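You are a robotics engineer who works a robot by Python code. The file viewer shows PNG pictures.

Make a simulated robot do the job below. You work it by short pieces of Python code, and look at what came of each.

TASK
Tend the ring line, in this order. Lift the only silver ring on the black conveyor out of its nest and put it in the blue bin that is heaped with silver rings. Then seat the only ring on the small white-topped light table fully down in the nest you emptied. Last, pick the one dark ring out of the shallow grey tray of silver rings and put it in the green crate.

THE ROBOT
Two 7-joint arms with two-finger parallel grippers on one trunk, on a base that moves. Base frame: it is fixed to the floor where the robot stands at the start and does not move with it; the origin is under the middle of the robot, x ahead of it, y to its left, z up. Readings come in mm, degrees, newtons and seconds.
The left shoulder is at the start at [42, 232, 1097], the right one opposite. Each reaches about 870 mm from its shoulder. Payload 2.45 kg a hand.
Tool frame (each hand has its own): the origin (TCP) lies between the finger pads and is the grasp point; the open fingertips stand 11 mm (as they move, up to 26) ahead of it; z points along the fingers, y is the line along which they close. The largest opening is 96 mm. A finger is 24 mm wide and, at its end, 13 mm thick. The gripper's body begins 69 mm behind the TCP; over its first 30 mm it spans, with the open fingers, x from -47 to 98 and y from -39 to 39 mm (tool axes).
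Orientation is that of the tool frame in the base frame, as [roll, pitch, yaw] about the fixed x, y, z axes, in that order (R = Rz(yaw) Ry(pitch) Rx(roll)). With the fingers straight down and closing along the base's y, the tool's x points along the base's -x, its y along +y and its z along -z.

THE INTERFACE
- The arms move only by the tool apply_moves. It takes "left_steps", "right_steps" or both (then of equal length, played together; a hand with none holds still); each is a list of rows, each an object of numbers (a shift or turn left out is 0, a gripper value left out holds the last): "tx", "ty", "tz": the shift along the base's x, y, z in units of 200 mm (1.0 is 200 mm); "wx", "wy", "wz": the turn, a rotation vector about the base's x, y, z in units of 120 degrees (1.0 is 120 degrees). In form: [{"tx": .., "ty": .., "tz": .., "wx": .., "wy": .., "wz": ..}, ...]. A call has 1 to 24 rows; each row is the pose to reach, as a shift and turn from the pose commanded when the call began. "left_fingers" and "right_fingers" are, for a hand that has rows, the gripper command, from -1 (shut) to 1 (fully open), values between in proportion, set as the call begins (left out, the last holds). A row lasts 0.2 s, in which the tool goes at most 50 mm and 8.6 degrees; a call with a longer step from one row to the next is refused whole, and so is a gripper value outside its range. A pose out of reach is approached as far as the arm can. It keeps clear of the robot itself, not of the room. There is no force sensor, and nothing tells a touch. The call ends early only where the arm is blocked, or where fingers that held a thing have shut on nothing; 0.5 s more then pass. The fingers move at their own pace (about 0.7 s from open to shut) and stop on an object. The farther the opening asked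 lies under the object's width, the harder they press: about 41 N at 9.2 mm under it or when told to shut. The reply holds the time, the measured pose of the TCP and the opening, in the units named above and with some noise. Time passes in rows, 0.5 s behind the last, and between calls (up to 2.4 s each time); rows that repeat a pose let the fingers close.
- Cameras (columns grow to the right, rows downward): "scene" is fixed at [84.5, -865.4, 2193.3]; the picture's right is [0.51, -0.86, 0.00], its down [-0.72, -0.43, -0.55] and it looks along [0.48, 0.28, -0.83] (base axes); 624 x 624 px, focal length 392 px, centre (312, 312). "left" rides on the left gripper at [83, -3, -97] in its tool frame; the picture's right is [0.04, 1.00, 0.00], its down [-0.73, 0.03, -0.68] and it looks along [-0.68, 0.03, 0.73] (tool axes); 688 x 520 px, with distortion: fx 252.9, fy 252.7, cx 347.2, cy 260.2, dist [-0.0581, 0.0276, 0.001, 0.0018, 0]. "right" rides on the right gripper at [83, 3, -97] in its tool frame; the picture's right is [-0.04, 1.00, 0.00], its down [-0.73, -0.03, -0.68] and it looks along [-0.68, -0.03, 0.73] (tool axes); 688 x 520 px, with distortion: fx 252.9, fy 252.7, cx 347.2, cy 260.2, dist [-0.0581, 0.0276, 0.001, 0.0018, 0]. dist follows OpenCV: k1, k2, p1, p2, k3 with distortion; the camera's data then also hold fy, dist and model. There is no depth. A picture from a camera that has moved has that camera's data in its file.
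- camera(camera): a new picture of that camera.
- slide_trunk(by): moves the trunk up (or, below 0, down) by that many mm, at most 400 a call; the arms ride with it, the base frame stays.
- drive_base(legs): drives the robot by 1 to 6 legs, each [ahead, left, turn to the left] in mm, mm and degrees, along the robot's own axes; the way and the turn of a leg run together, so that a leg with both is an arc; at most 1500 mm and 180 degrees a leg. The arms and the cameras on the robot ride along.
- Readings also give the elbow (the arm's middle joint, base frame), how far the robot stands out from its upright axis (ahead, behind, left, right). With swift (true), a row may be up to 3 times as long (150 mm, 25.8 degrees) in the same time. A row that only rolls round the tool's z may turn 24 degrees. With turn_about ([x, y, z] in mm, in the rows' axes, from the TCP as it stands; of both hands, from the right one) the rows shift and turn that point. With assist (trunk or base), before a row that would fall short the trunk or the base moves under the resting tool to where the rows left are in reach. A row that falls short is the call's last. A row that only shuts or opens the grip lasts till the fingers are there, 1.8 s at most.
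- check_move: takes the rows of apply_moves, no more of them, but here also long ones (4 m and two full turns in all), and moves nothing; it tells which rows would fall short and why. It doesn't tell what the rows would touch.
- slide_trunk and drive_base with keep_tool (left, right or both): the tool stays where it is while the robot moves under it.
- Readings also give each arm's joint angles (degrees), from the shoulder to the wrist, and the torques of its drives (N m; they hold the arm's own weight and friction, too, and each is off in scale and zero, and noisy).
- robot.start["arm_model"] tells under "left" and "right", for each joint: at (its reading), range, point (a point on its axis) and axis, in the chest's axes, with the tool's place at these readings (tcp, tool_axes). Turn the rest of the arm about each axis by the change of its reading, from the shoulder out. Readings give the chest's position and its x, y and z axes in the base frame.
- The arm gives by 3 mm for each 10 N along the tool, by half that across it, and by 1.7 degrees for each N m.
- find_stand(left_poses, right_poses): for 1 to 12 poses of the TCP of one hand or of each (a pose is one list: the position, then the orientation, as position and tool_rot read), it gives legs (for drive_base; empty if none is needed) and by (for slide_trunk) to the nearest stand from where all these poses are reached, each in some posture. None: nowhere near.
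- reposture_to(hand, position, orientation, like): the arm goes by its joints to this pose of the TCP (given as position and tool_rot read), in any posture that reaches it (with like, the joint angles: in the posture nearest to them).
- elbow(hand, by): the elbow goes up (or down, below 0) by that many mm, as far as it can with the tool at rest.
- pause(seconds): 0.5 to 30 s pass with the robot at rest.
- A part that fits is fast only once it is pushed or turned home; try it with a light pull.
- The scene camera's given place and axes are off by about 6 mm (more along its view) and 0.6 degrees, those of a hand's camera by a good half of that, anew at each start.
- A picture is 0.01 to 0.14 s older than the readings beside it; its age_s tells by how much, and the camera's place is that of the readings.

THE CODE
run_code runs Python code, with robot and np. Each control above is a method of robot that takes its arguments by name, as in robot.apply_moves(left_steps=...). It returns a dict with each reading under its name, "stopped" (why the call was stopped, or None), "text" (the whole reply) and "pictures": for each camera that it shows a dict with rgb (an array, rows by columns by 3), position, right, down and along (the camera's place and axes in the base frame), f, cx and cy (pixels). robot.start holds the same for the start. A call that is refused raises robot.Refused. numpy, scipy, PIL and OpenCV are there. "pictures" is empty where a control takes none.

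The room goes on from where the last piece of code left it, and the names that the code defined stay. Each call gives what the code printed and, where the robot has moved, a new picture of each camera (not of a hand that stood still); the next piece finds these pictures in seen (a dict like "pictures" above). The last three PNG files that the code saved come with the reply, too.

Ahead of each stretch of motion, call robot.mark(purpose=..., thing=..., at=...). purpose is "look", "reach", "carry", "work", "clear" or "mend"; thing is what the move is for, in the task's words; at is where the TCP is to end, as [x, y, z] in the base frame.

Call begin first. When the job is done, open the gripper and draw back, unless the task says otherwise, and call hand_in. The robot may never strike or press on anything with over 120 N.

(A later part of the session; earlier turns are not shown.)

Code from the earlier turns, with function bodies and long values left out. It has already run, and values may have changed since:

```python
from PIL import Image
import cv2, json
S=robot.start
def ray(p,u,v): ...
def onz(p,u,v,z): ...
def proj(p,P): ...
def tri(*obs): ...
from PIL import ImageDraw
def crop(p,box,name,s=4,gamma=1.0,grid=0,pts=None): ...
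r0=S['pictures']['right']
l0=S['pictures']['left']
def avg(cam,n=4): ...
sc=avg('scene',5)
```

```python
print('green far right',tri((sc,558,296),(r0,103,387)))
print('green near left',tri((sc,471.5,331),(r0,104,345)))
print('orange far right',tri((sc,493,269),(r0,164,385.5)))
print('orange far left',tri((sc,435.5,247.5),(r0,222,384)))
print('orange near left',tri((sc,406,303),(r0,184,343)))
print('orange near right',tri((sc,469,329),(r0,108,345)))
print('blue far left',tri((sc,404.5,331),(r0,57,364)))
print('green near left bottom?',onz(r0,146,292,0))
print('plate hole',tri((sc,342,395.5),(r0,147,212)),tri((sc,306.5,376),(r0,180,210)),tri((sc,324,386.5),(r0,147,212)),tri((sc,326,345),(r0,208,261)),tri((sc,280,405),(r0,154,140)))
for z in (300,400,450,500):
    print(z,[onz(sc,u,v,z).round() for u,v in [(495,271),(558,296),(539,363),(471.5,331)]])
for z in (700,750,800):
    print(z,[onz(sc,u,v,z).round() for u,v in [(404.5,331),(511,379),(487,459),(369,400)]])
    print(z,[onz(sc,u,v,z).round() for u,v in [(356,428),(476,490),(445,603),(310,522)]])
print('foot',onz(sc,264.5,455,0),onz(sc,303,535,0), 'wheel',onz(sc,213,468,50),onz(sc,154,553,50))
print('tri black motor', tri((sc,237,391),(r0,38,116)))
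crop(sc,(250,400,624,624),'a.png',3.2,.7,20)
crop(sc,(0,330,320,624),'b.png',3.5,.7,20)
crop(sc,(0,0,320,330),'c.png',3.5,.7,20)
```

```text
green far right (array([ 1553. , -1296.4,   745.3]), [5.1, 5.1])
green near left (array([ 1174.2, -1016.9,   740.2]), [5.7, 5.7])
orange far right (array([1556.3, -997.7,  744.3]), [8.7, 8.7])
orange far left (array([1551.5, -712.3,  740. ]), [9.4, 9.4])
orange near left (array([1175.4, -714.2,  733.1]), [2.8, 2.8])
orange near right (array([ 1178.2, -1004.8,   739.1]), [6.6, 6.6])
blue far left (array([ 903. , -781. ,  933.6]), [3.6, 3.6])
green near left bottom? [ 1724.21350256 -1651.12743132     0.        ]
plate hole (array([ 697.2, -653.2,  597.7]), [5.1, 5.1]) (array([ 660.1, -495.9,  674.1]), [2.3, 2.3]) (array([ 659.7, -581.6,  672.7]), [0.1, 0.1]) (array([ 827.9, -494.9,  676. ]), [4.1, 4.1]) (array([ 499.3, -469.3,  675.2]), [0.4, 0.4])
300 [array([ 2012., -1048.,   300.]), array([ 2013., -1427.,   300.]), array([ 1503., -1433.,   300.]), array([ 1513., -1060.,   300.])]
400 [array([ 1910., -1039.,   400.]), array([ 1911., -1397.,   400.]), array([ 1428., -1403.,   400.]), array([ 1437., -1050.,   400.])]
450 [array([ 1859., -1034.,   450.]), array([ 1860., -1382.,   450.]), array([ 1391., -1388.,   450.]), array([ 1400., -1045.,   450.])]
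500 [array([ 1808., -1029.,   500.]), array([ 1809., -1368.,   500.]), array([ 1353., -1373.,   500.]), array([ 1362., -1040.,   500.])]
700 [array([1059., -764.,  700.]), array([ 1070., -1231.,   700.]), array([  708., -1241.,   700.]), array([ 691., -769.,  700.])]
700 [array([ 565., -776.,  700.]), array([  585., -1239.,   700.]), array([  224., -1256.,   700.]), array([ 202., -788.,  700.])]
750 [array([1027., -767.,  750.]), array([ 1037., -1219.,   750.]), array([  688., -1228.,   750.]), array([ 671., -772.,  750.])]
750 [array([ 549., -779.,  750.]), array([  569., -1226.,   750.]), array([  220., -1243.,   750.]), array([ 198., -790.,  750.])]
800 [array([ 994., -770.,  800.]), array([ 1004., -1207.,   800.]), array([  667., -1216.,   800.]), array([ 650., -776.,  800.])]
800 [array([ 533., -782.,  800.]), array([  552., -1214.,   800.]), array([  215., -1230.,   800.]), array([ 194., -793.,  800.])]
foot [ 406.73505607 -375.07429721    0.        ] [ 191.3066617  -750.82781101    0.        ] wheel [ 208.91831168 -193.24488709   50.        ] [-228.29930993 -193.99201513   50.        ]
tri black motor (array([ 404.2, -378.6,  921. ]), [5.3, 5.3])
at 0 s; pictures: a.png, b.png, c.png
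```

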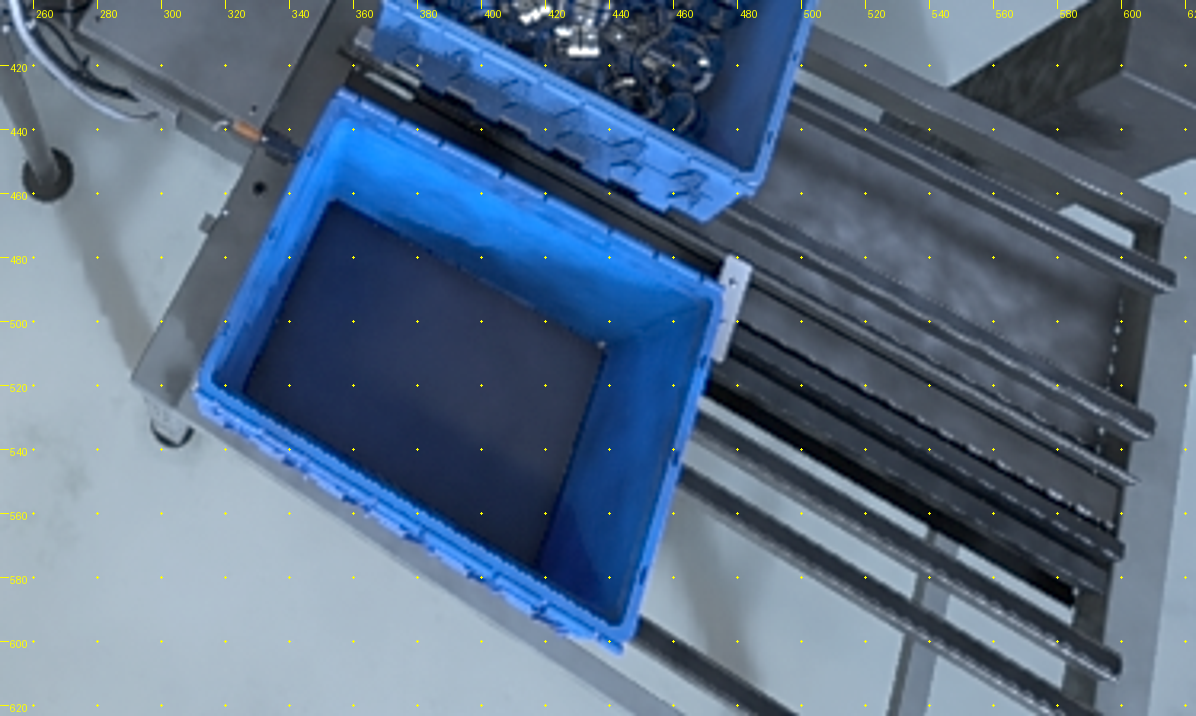

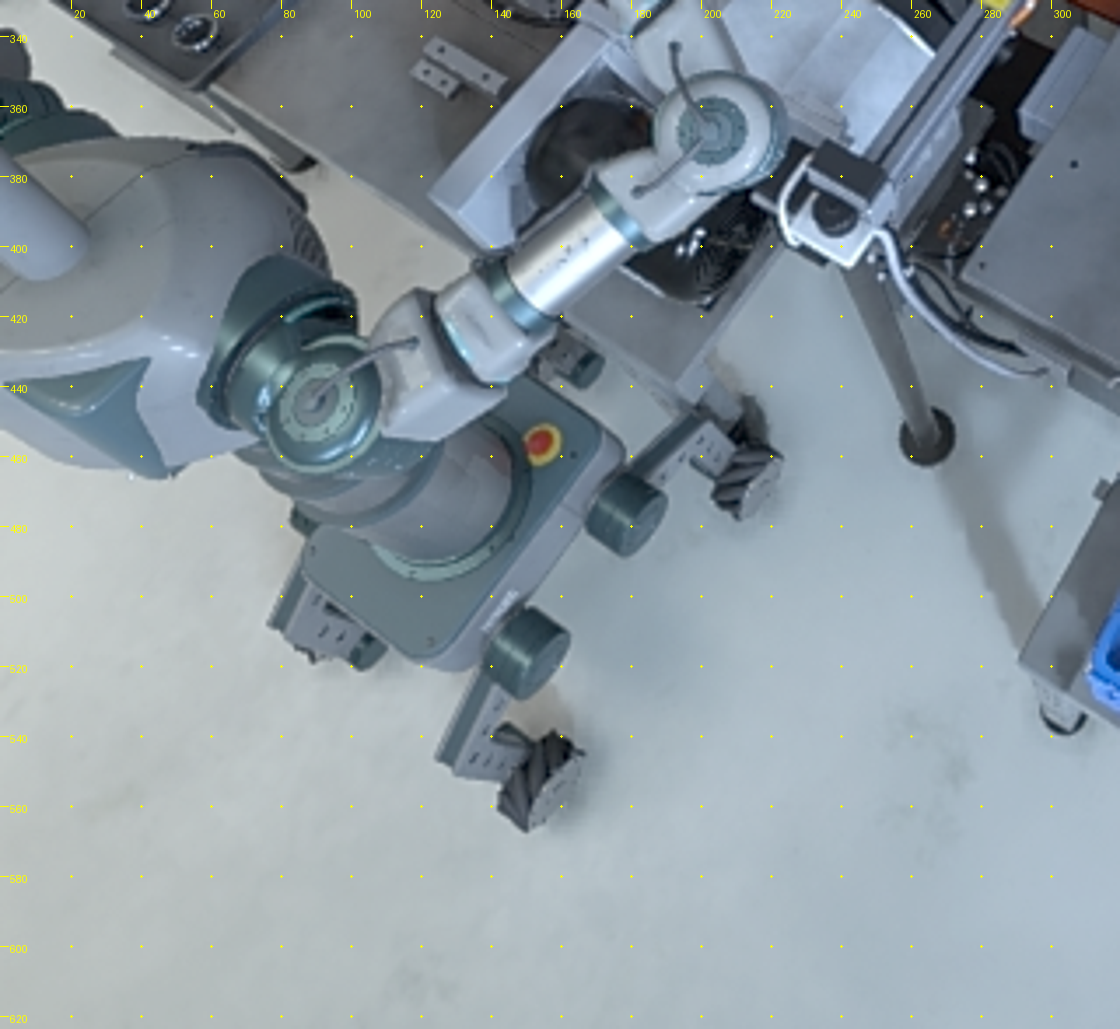

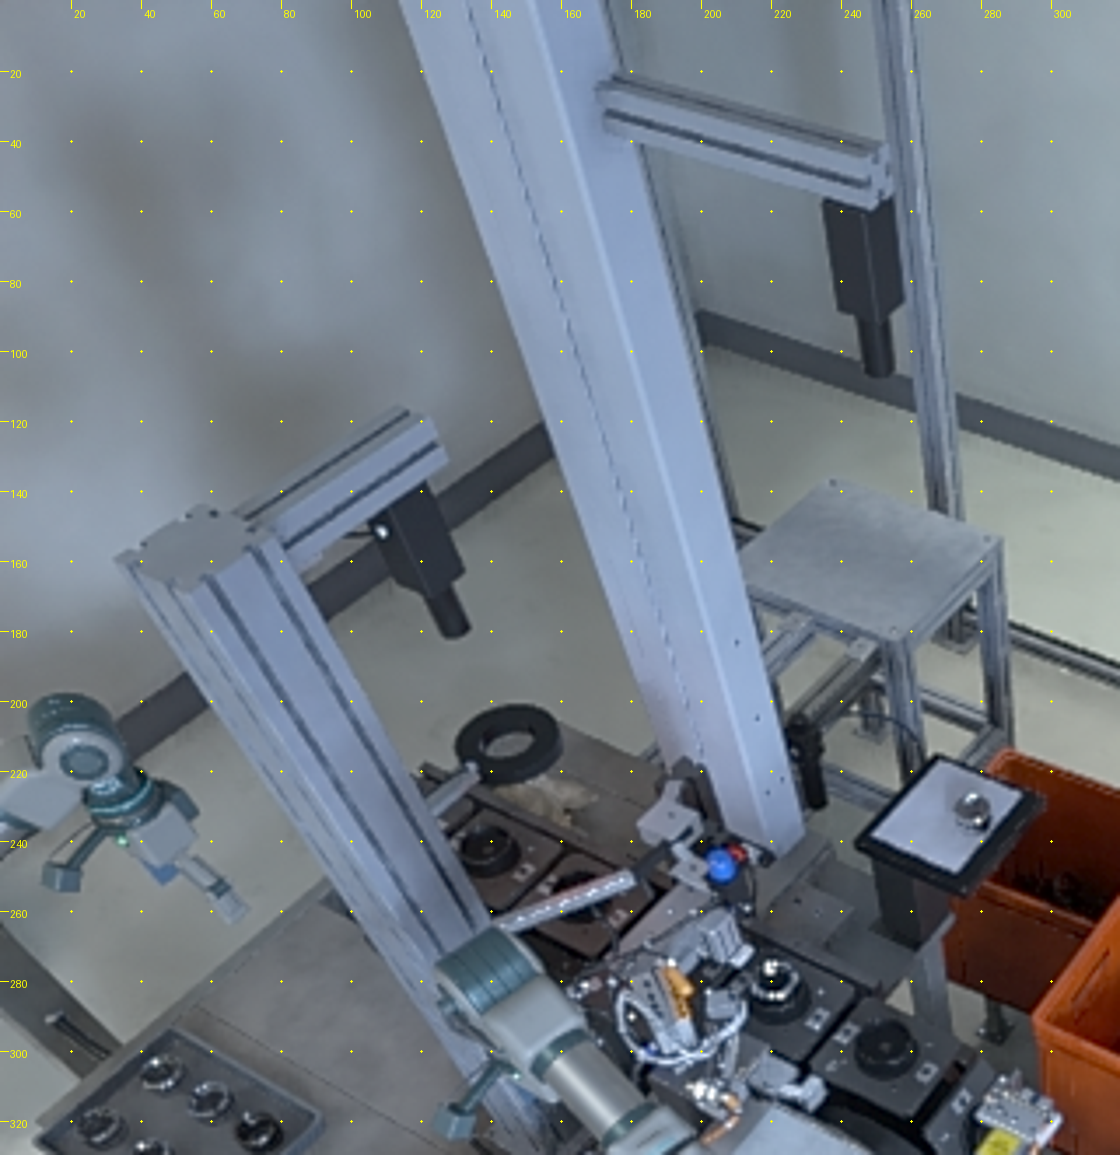

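```python
print('LT ring',onz(sc,277.3,230,835))
print('table edge',[onz(sc,u,v,640).round() for u,v in [(10,320),(60,355),(195,440),(222,400),(90,252)]])
def fs(**k):
    try:
        r=robot.find_stand(**k); return r['text'] if isinstance(r,dict) and 'text' in r else r
    except robot.Refused as e: return 'REF '+str(e)
for nm,p in [('nest',[764,-22,895,180,0,180]),('LT',[1165,-25,830,180,0,180]),('LT45',[1165,-25,830,180,45,180]),('LT-45',[1165,-25,830,180,-45,180]),('blue',[750,-950,900,180,0,180]),('green',[1360,-1150,700,180,0,180]),('dark',[356,578,645,180,0,180])]:
    print(nm,'R',fs(right_poses=[p]))
    print(nm,'L',fs(left_poses=[p]))
```

```text
LT ring [1183.54464831  -17.69019751  835.        ]
table edge [array([208., 858., 640.]), array([203., 506., 640.]), array([ 221., -252.,  640.]), array([ 405., -242.,  640.]), array([699., 868., 640.])]
nest R legs: [[75.0, 150.0, 0.0], [0.0, 0.0, 30.0]]
by: -100.0
nest L legs: [[150.0, -375.0, 0.0], [0.0, 0.0, -15.0]]
by: 0.0
LT R legs: None
by: None
LT L legs: None
by: None
LT45 R legs: None
by: None
LT45 L legs: None
by: None
LT-45 R legs: None
by: None
LT-45 L legs: None
by: None
blue R legs: [[225.0, -450.0, 0.0], [0.0, 0.0, 15.0]]
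by: 0.0
blue L legs: [[0.0, -975.0, 0.0], [0.0, 0.0, -60.0]]
by: 0.0
green R legs: None
by: None
green L legs: None
by: None
dark R legs: [[75.0, 375.0, 0.0]]
by: -100.0
dark L legs: []
by: 0.0
at 0 s; pictures: scene
```

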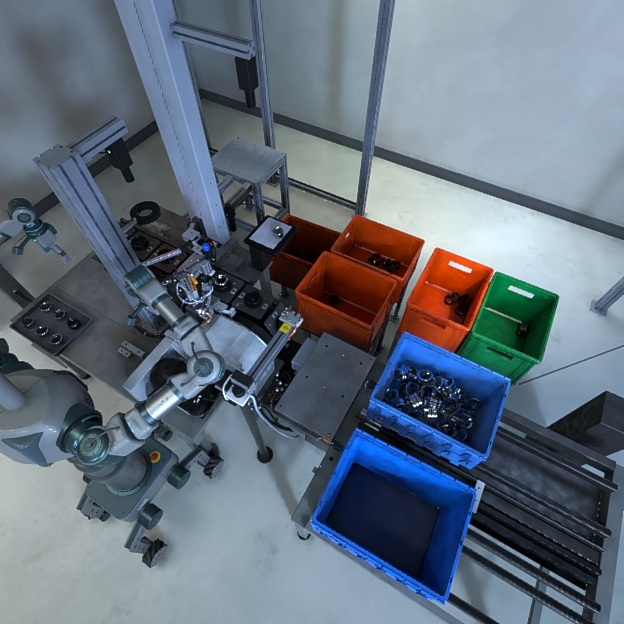

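```python
for nm,u,v in [('wall corner',200,97),('wall right',624,248),('wall left',157,130),('post1',360,215),('post2',273,183),('post3',597,308),('stand leg',287,213),('stand leg2',250,207),('dark obj',548,425),('crate leg',395,319),('crate leg',379,350),('crate leg',284,294),('line',520,384),('line',624,345)]:
    print(nm,onz(sc,u,v,0).round())
for p in (55,65,75,85):
  for yaw in (180,210,150):
    P=[1183,-18,830,180,p,yaw]
    print(p,yaw,'R',fs(right_poses=[P]).replace('\n',' '),'| L',fs(left_poses=[P]).replace('\n',' '))
crop(sc,(180,100,440,360),'a.png',4.5,.7,20)
crop(sc,(440,220,624,624),'b.png',3,.7,20)
```

```text
wall corner [3079. 2291.    0.]
wall right [ 3036. -1849.     0.]
wall left [2394. 2258.    0.]
post1 [2339.   24.    0.]
post2 [2311.  847.    0.]
post3 [ 2349. -1764.     0.]
stand leg [2059.  542.    0.]
stand leg2 [1964.  840.    0.]
dark obj [ 1358. -1658.     0.]
crate leg [1570. -625.    0.]
crate leg [1305. -633.    0.]
crate leg [1366.  122.    0.]
line [ 1528. -1458.     0.]
line [ 2134. -1959.     0.]
55 180 R legs: None by: None | L legs: None by: None
55 210 R legs: [[225.0, -375.0, 0.0], [0.0, 0.0, 90.0]] by: -100.0 | L legs: None by: None
55 150 R legs: None by: None | L legs: None by: None
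65 180 R legs: None by: None | L legs: None by: None
65 210 R legs: [[225.0, -375.0, 0.0], [0.0, 0.0, 90.0]] by: -100.0 | L legs: None by: None
65 150 R legs: None by: None | L legs: None by: None
75 180 R legs: [[225.0, -375.0, 0.0], [0.0, 0.0, 90.0]] by: -100.0 | L legs: None by: None
75 210 R legs: [[225.0, -375.0, 0.0], [0.0, 0.0, 90.0]] by: -100.0 | L legs: None by: None
75 150 R legs: None by: None | L legs: None by: None
85 180 R legs: [[225.0, -375.0, 0.0], [0.0, 0.0, 90.0]] by: -100.0 | L legs: None by: None
85 210 R legs: [[225.0, -375.0, 0.0], [0.0, 0.0, 90.0]] by: -100.0 | L legs: None by: None
85 150 R legs: None by: None | L legs: None by: None
at 0 s; pictures: scene, a.png, b.png
```

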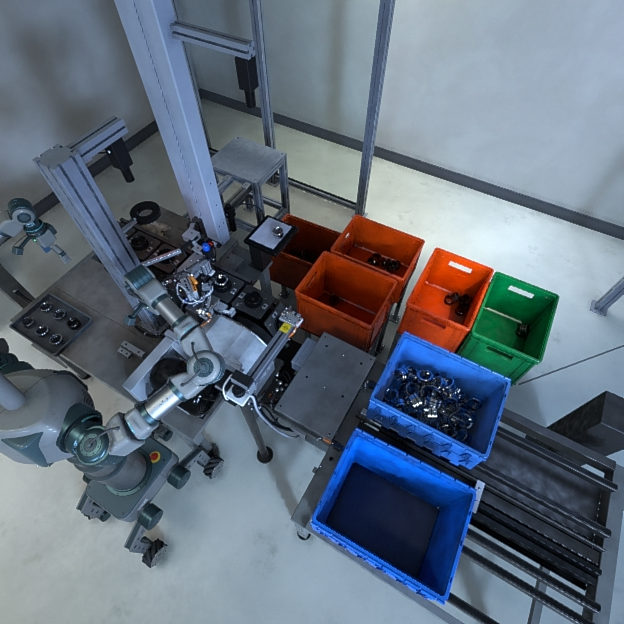

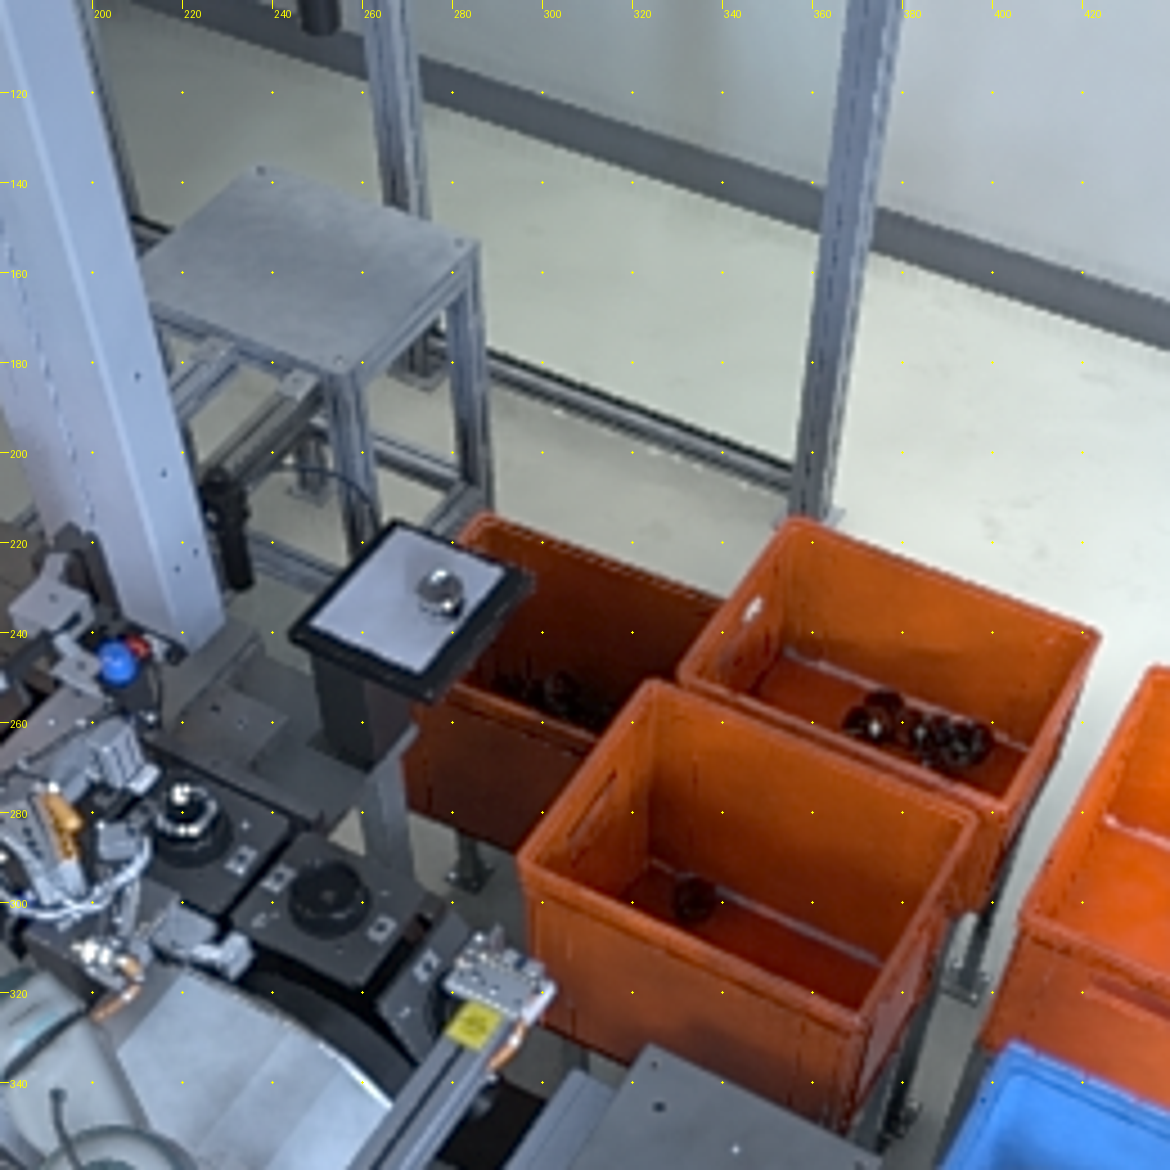

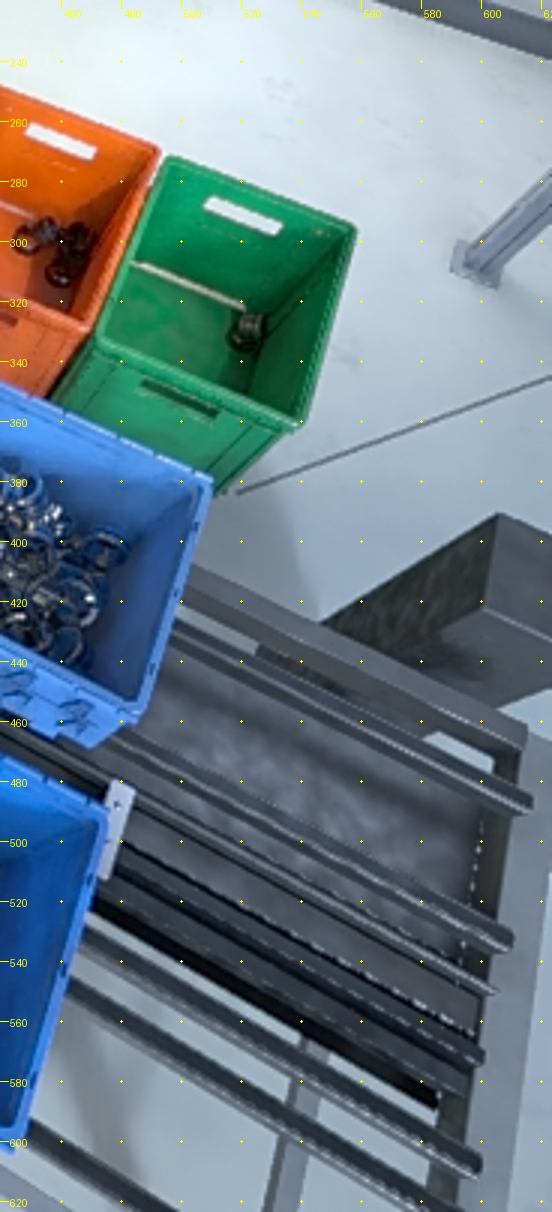

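```python
from scipy.spatial.transform import Rotation as Rot
def RM(rpy): return Rot.from_euler('xyz',rpy,degrees=True)
def row(dp,rv): return dict(tx=dp[0]/200,ty=dp[1]/200,tz=dp[2]/200,wx=rv[0]/120,wy=rv[1]/120,wz=rv[2]/120)
last=S
def chk(hand,*poses):
    p0=np.array(last[hand+'_position']);R0=RM(last[hand+'_tool_rot'])
    rows=[row(np.array(P[:3])-p0,(RM(P[3:])*R0.inv()).as_rotvec(degrees=True)) for P in poses]
    try: return robot.check_move(**{hand+'_steps':rows})['text']
    except robot.Refused as e: return 'REF '+str(e)
print(chk('right',[764,-22,895,180,0,180]))
for x in (850,900,950,1000,1050,1100,1150):
    print(x,chk('right',[x,-232,830,180,80,180]))
print('leg',onz(sc,212,449,0))
```

```text
right hand would fall short: row 1 (row 1: the arm is stretched; short by 105.0 mm and 0.0 degrees; no clear posture reaches the last pose from here; it does with the base 200.0 mm ahead and 0.0 to the left; with assist the robot looks for a place from which the rows are in reach)
850 right hand would fall short: row 1 (row 1: joint 5 at its end (1 is at the shoulder); short by 88.0 mm and 14.0 degrees; another posture of the arm reaches the last pose; with assist the robot looks for a place from which the rows are in reach)
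900 right hand would fall short: row 1 (row 1: joint 5 at its end (1 is at the shoulder); short by 80.0 mm and 12.0 degrees; the last pose is in reach with the trunk moved by -150.0 mm; with assist the robot looks for a place from which the rows are in reach)
950 right hand would fall short: row 1 (row 1: the arm is stretched; short by 80.0 mm and 11.0 degrees; the last pose is in reach with the trunk moved by -150.0 mm; with assist the robot looks for a place from which the rows are in reach)
1000 right hand would fall short: row 1 (row 1: the arm is stretched; short by 135.0 mm and 17.0 degrees; no clear posture reaches the last pose from here; it does with the base 100.0 mm ahead and 0.0 to the left and the trunk moved by -150.0; with assist the robot looks for a place from which the rows are in reach)
1050 right hand would fall short: row 1 (row 1: the arm is stretched; short by 196.0 mm and 23.0 degrees; no clear posture reaches the last pose from here; it does with the base 200.0 mm ahead and 0.0 to the left and the trunk moved by -150.0; with assist the robot looks for a place from which the rows are in reach)
1100 right hand would fall short: row 1 (row 1: the arm is stretched; short by 258.0 mm and 29.0 degrees; no clear posture reaches the last pose from here; it does with the base 200.0 mm ahead and 0.0 to the left and the trunk moved by -150.0; with assist the robot looks for a place from which the rows are in reach)
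1150 right hand would fall short: row 1 (row 1: the arm is stretched; short by 321.0 mm and 34.0 degrees; no clear posture reaches the last pose from here; it does with the base 300.0 mm ahead and 0.0 to the left and the trunk moved by -150.0; with assist the robot looks for a place from which the rows are in reach)
leg [ 286.62527841 -110.80654772    0.        ]
at 0 s; pictures: scene
```

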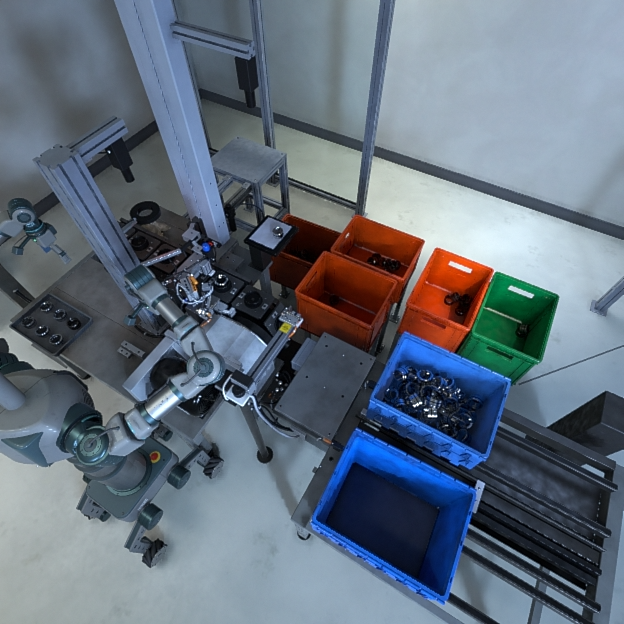

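```python
def height_at(p,xy,u,v):
    o,d=ray(p,u,v); t=np.dot(np.array(xy)-o[:2],d[:2])/np.dot(d[:2],d[:2]); return (o+t*d).round()
print('stand top',height_at(sc,(1964,840),237,139))
for z in (600,700):
    print(z,[onz(sc,u,v,z).round() for u,v in [(237,137),(286,153),(257,183),(205,165)]])
print('table far',[onz(sc,u,v,640).round() for u,v in [(160,206),(185,218),(237,238),(250,250),(260,275)]])
print('pillar',[onz(sc,u,v,640).round() for u,v in [(216,245),(229,237)]],[onz(sc,u,v,800).round() for u,v in [(216,245),(229,237)]])
for z in (640,700,740):
  print('crates',z,[onz(sc,u,v,z).round() for u,v in [(286,213),(340,232),(355,214),(424,240),(403,280),(330,249),(295,290),(369,326)]])
print('dark box',onz(sc,524,437,0),height_at(sc,onz(sc,524,437,0)[:2],605,391))
for z in (600,650,680):
  print('rack',z,[onz(sc,u,v,z).round() for u,v in [(291,518),(440,624),(615,463),(600,610),(374,357)]])
l0a=avg('left',3); r0a=avg('right',3)
crop(l0a,(270,300,470,380),'a.png',6,.7,10)
crop(sc,(120,180,260,280),'b.png',8,.6,10)
crop(r0a,(400,240,688,520),'c.png',4,.7,20)
```

```text
stand top [1957.  847.  605.]
600 [array([1982.,  867.,  600.]), array([2003.,  476.,  600.]), array([1651.,  464.,  600.]), array([1626.,  859.,  600.])]
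700 [array([1863.,  758.,  700.]), array([1882.,  391.,  700.]), array([1553.,  381.,  700.]), array([1529.,  751.,  700.])]
table far [array([1156.,  797.,  640.]), array([1154.,  606.,  640.]), array([1179.,  259.,  640.]), array([1143.,  147.,  640.]), array([1030.,    3.,  640.])]
pillar [array([1079.,  325.,  640.]), array([1162.,  301.,  640.])] [array([977., 202., 800.]), array([1051.,  181.,  800.])]
crates 640 [array([1480.,  136.,  640.]), array([1505., -201.,  640.]), array([1674., -207.,  640.]), array([1684., -622.,  640.]), array([1371., -634.,  640.]), array([1367., -216.,  640.]), array([1041., -200.,  640.]), array([1039., -607.,  640.])]
crates 700 [array([1426.,   97.,  700.]), array([1450., -227.,  700.]), array([1613., -233.,  700.]), array([1623., -631.,  700.]), array([1322., -643.,  700.]), array([1317., -241.,  700.]), array([1004., -226.,  700.]), array([1002., -617.,  700.])]
crates 740 [array([1390.,   72.,  740.]), array([1413., -244.,  740.]), array([1572., -249.,  740.]), array([1581., -638.,  740.]), array([1289., -649.,  740.]), array([1284., -257.,  740.]), array([ 979., -243.,  740.]), array([ 978., -623.,  740.])]
dark box [ 1221.2640129  -1558.11418353     0.        ] [ 1212. -1572.   699.]
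rack 600 [array([ 186., -717.,  600.]), array([  174., -1288.,   600.]), array([  990., -1698.,   600.]), array([  473., -1721.,   600.]), array([ 927., -692.,  600.])]
rack 650 [array([ 182., -722.,  650.]), array([  171., -1274.,   650.]), array([  961., -1672.,   650.]), array([  461., -1694.,   650.]), array([ 901., -698.,  650.])]
rack 680 [array([ 181., -724.,  680.]), array([  170., -1266.,   680.]), array([  944., -1656.,   680.]), array([  454., -1678.,   680.]), array([ 885., -701.,  680.])]
at 0 s; pictures: a.png, b.png, c.png
```

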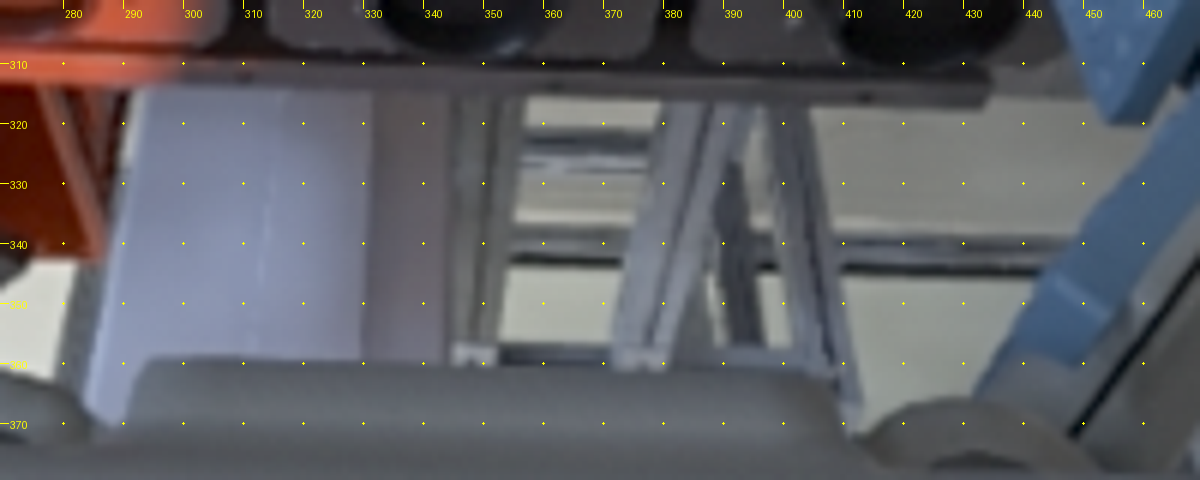

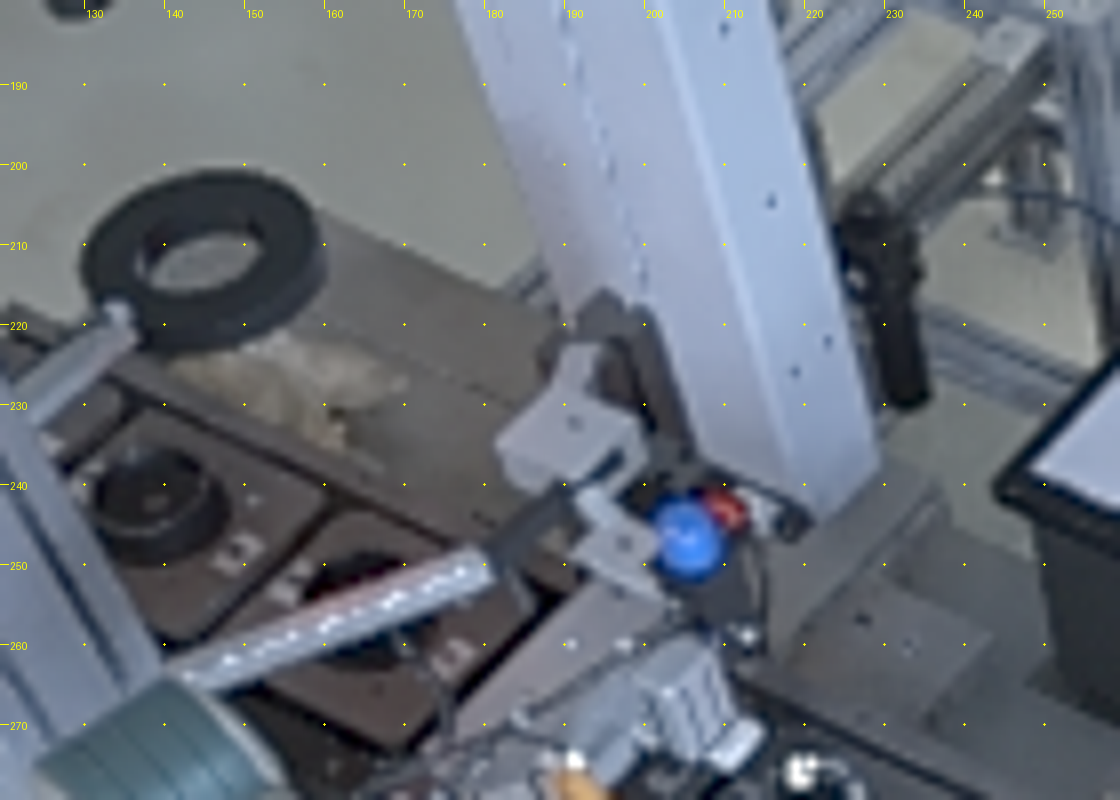

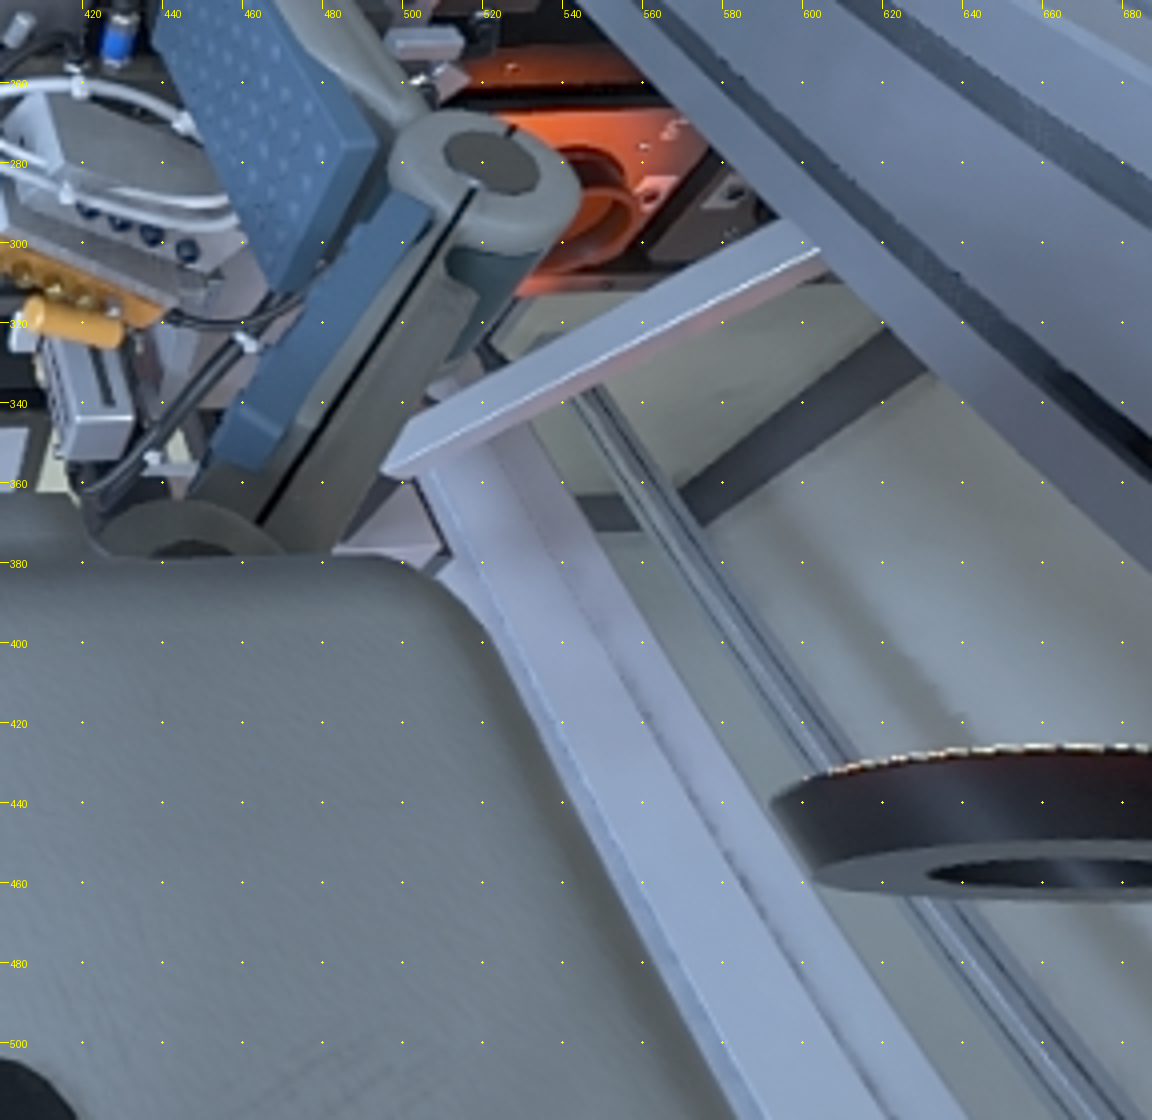

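```python
for x in (680,720,760,800,840,880):
    print(x,fs(right_poses=[[x,-232,895,180,0,180]]).replace('\n',' '))
for yaw in (200,225,250,270):
  for p in (0,15,30):
    print(yaw,p,fs(right_poses=[[764,-22,910,180,p,yaw],[764,-22,980,180,p,yaw]]).replace('\n',' '))
print('sensor block',tri((sc,209,284),(r0,389,308)),tri((sc,202,283),(r0,396,300)),tri((sc,210,289),(r0,384,305)))
print('white plate',tri((sc,211.5,272.5),(r0,404,322)))
print('cyl',tri((sc,203,266),(r0,415,345)),tri((sc,208,260),(r0,414,354)))
print('cable',tri((sc,211.5,288),(r0,380,304)),tri((sc,195,301),(r0,388,277)))
crop(r0a,(350,250,470,370),'a.png',9,.7,10)
crop(sc,(170,250,240,310),'b.png',14,.8,5)
crop(sc,(140,410,240,500),'c.png',10,.7,10)
```

```text
680 legs: [[75.0, 150.0, 0.0], [0.0, 0.0, 15.0]] by: 0.0
720 legs: [[75.0, 150.0, 0.0], [0.0, 0.0, 30.0]] by: 0.0
760 legs: [[75.0, -225.0, 0.0], [0.0, 0.0, 30.0]] by: -100.0
800 legs: [[75.0, -300.0, 0.0], [0.0, 0.0, 60.0]] by: 0.0
840 legs: [[75.0, -300.0, 0.0], [0.0, 0.0, 60.0]] by: -100.0
880 legs: [[225.0, -375.0, 0.0], [0.0, 0.0, 90.0]] by: 0.0
200 0 legs: [[75.0, 150.0, 0.0], [0.0, 0.0, 30.0]] by: 0.0
200 15 legs: [[75.0, 150.0, 0.0], [0.0, 0.0, 30.0]] by: 0.0
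200 30 legs: [[75.0, 150.0, 0.0], [0.0, 0.0, 15.0]] by: 0.0
225 0 legs: [[75.0, 150.0, 0.0], [0.0, 0.0, 30.0]] by: 0.0
225 15 legs: [[75.0, 150.0, 0.0], [0.0, 0.0, 30.0]] by: 0.0
225 30 legs: [[75.0, 150.0, 0.0], [0.0, 0.0, 15.0]] by: 0.0
250 0 legs: [[75.0, 150.0, 0.0], [0.0, 0.0, 30.0]] by: 0.0
250 15 legs: [[75.0, 150.0, 0.0], [0.0, 0.0, 30.0]] by: 0.0
250 30 legs: [[75.0, 150.0, 0.0], [0.0, 0.0, 30.0]] by: 0.0
270 0 legs: [[75.0, 150.0, 0.0], [0.0, 0.0, 30.0]] by: 0.0
270 15 legs: [[75.0, 150.0, 0.0], [0.0, 0.0, 30.0]] by: 0.0
270 30 legs: [[75.0, 150.0, 0.0], [0.0, 0.0, 30.0]] by: -100.0
sensor block (array([697. , -25.5, 947.3]), [5.7, 5.7]) (array([678. , -11.4, 953.8]), [13.5, 13.5]) (array([683.5, -38.1, 946.3]), [0.3, 0.3])
white plate (array([753.2,   7.8, 938.3]), [7.1, 7.1])
cyl (array([731. ,  14.9, 996. ]), [8.8, 8.8]) (array([767.4,  19.5, 993. ]), [9.2, 9.2])
cable (array([689.9, -41.3, 942.6]), [3.7, 3.7]) (array([598.4, -39.8, 967.2]), [1.0, 1.0])
at 0 s; pictures: scene, a.png, b.png, c.png
```

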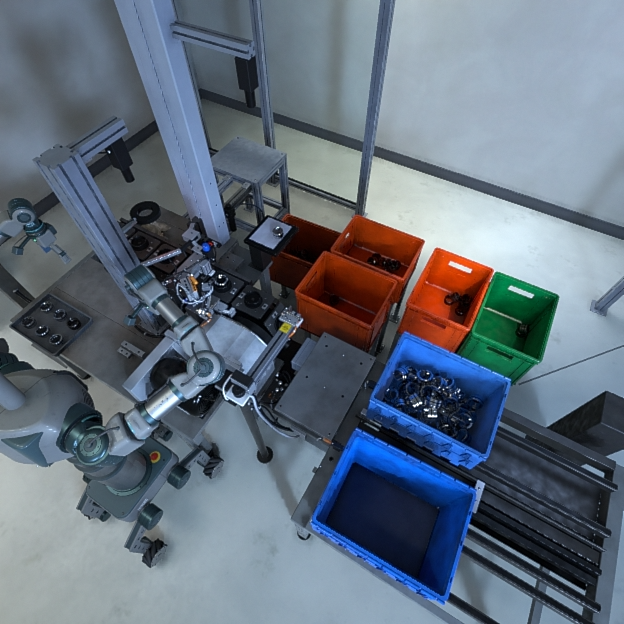

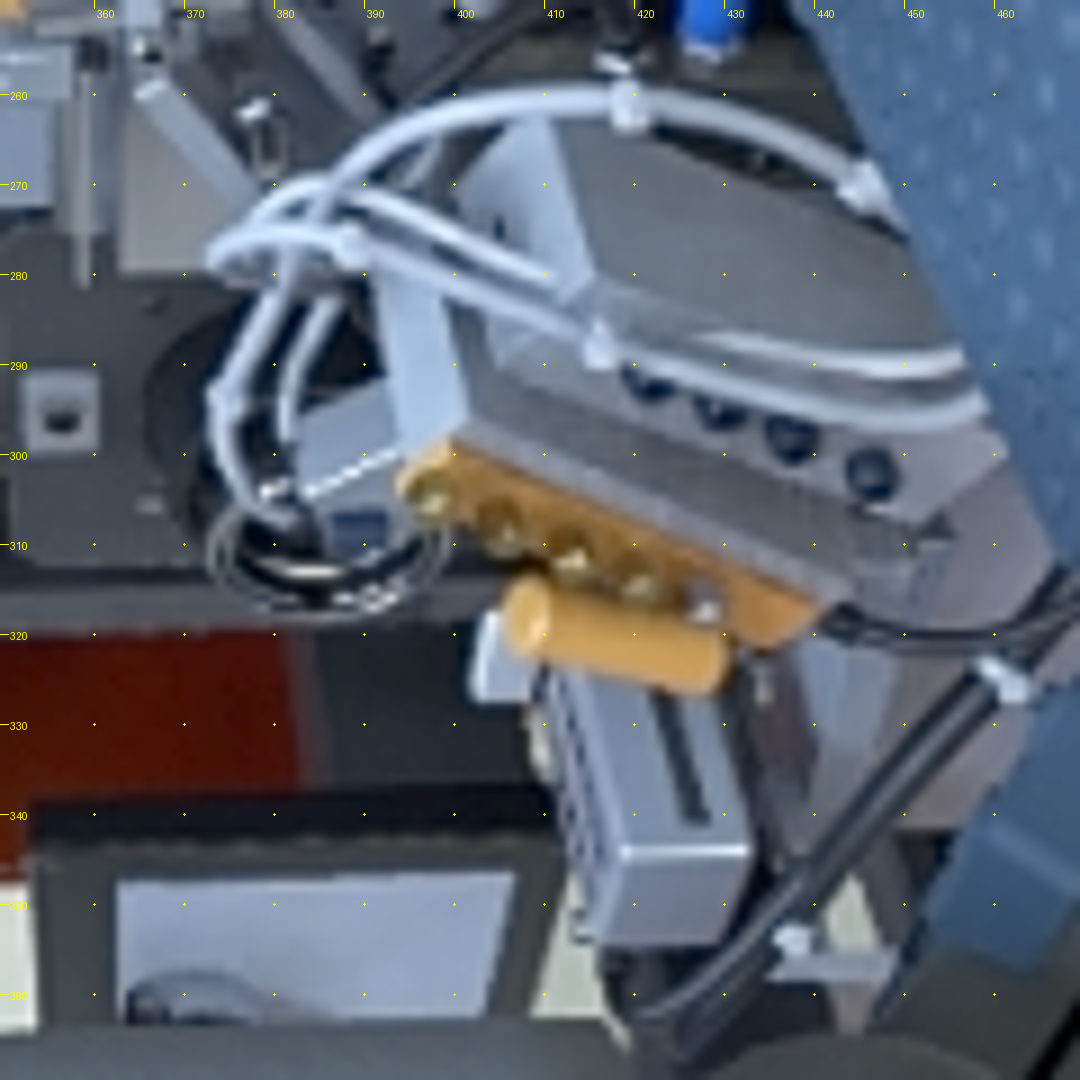

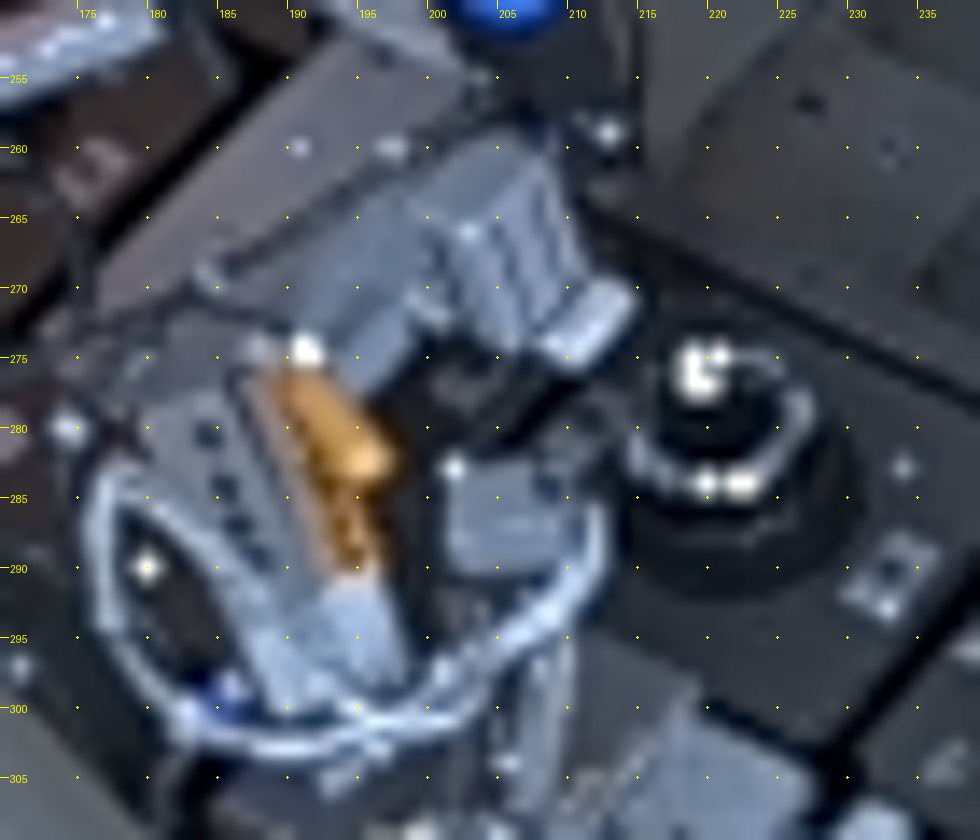

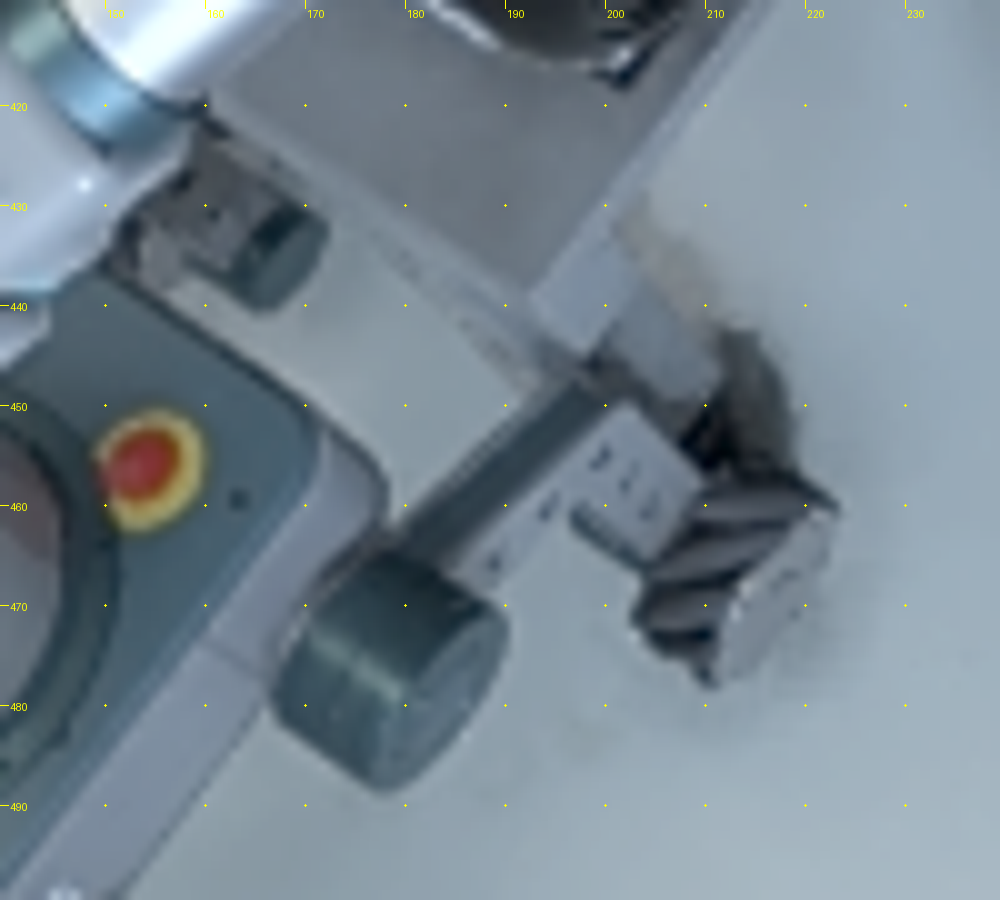

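```python
for z in (250,300,350,400):
    print('base top',z,[onz(sc,u,v,z).round() for u,v in [(163.5,459.5),(123,512.5),(89,487)]], 'hips',[onz(sc,u,v,z-60).round() for u,v in [(185,481),(157,521)]])
print('shelf corner',[onz(sc,192.5,439,z).round() for z in (250,300,350,400,450)])
print('leg bottom',[onz(sc,207,451,z).round() for z in (0,40,80)],[onz(sc,212,446,z).round() for z in (0,40,80)],'foot',[onz(sc,u,v,5).round() for u,v in [(213,442),(219,453),(206,454)]])
print('wheel hub',onz(sc,217,469,60).round(),onz(sc,158,555,60).round())
crop(sc,(200,290,320,420),'a.png',8,.7,10)
crop(r0a,(330,0,688,260),'b.png',3.3,.7,20)
crop(l0a,(0,0,344,260),'c.png',3.3,.7,20)
```

```text
base top 250 [array([107., -29., 250.]), array([-155.,  -30.,  250.]), array([-159.,  182.,  250.])] hips [array([  86., -159.,  190.]), array([-109., -163.,  190.])]
base top 300 [array([107., -50., 300.]), array([-149.,  -52.,  300.]), array([-153.,  155.,  300.])] hips [array([  86., -177.,  240.]), array([-104., -180.,  240.])]
base top 350 [array([106., -72., 350.]), array([-143.,  -73.,  350.]), array([-146.,  128.,  350.])] hips [array([  86., -195.,  290.]), array([ -99., -198.,  290.])]
base top 400 [array([105., -93., 400.]), array([-137.,  -95.,  400.]), array([-140.,  101.,  400.])] hips [array([  86., -212.,  340.]), array([ -94., -215.,  340.])]
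shelf corner [array([252., -84., 250.]), array([ 248., -105.,  300.]), array([ 244., -125.,  350.]), array([ 239., -145.,  400.]), array([ 235., -165.,  450.])]
leg bottom [array([264., -94.,   0.]), array([ 261., -108.,   40.]), array([ 258., -122.,   80.])] [array([ 299., -101.,    0.]), array([ 295., -115.,   40.]), array([ 291., -129.,   80.])] foot [array([318., -94.,   5.]), array([ 289., -158.,    5.]), array([ 249., -101.,    5.])]
wheel hub [ 215. -217.   60.] [-223. -219.   60.]
at 0 s; pictures: a.png, b.png, c.png
```

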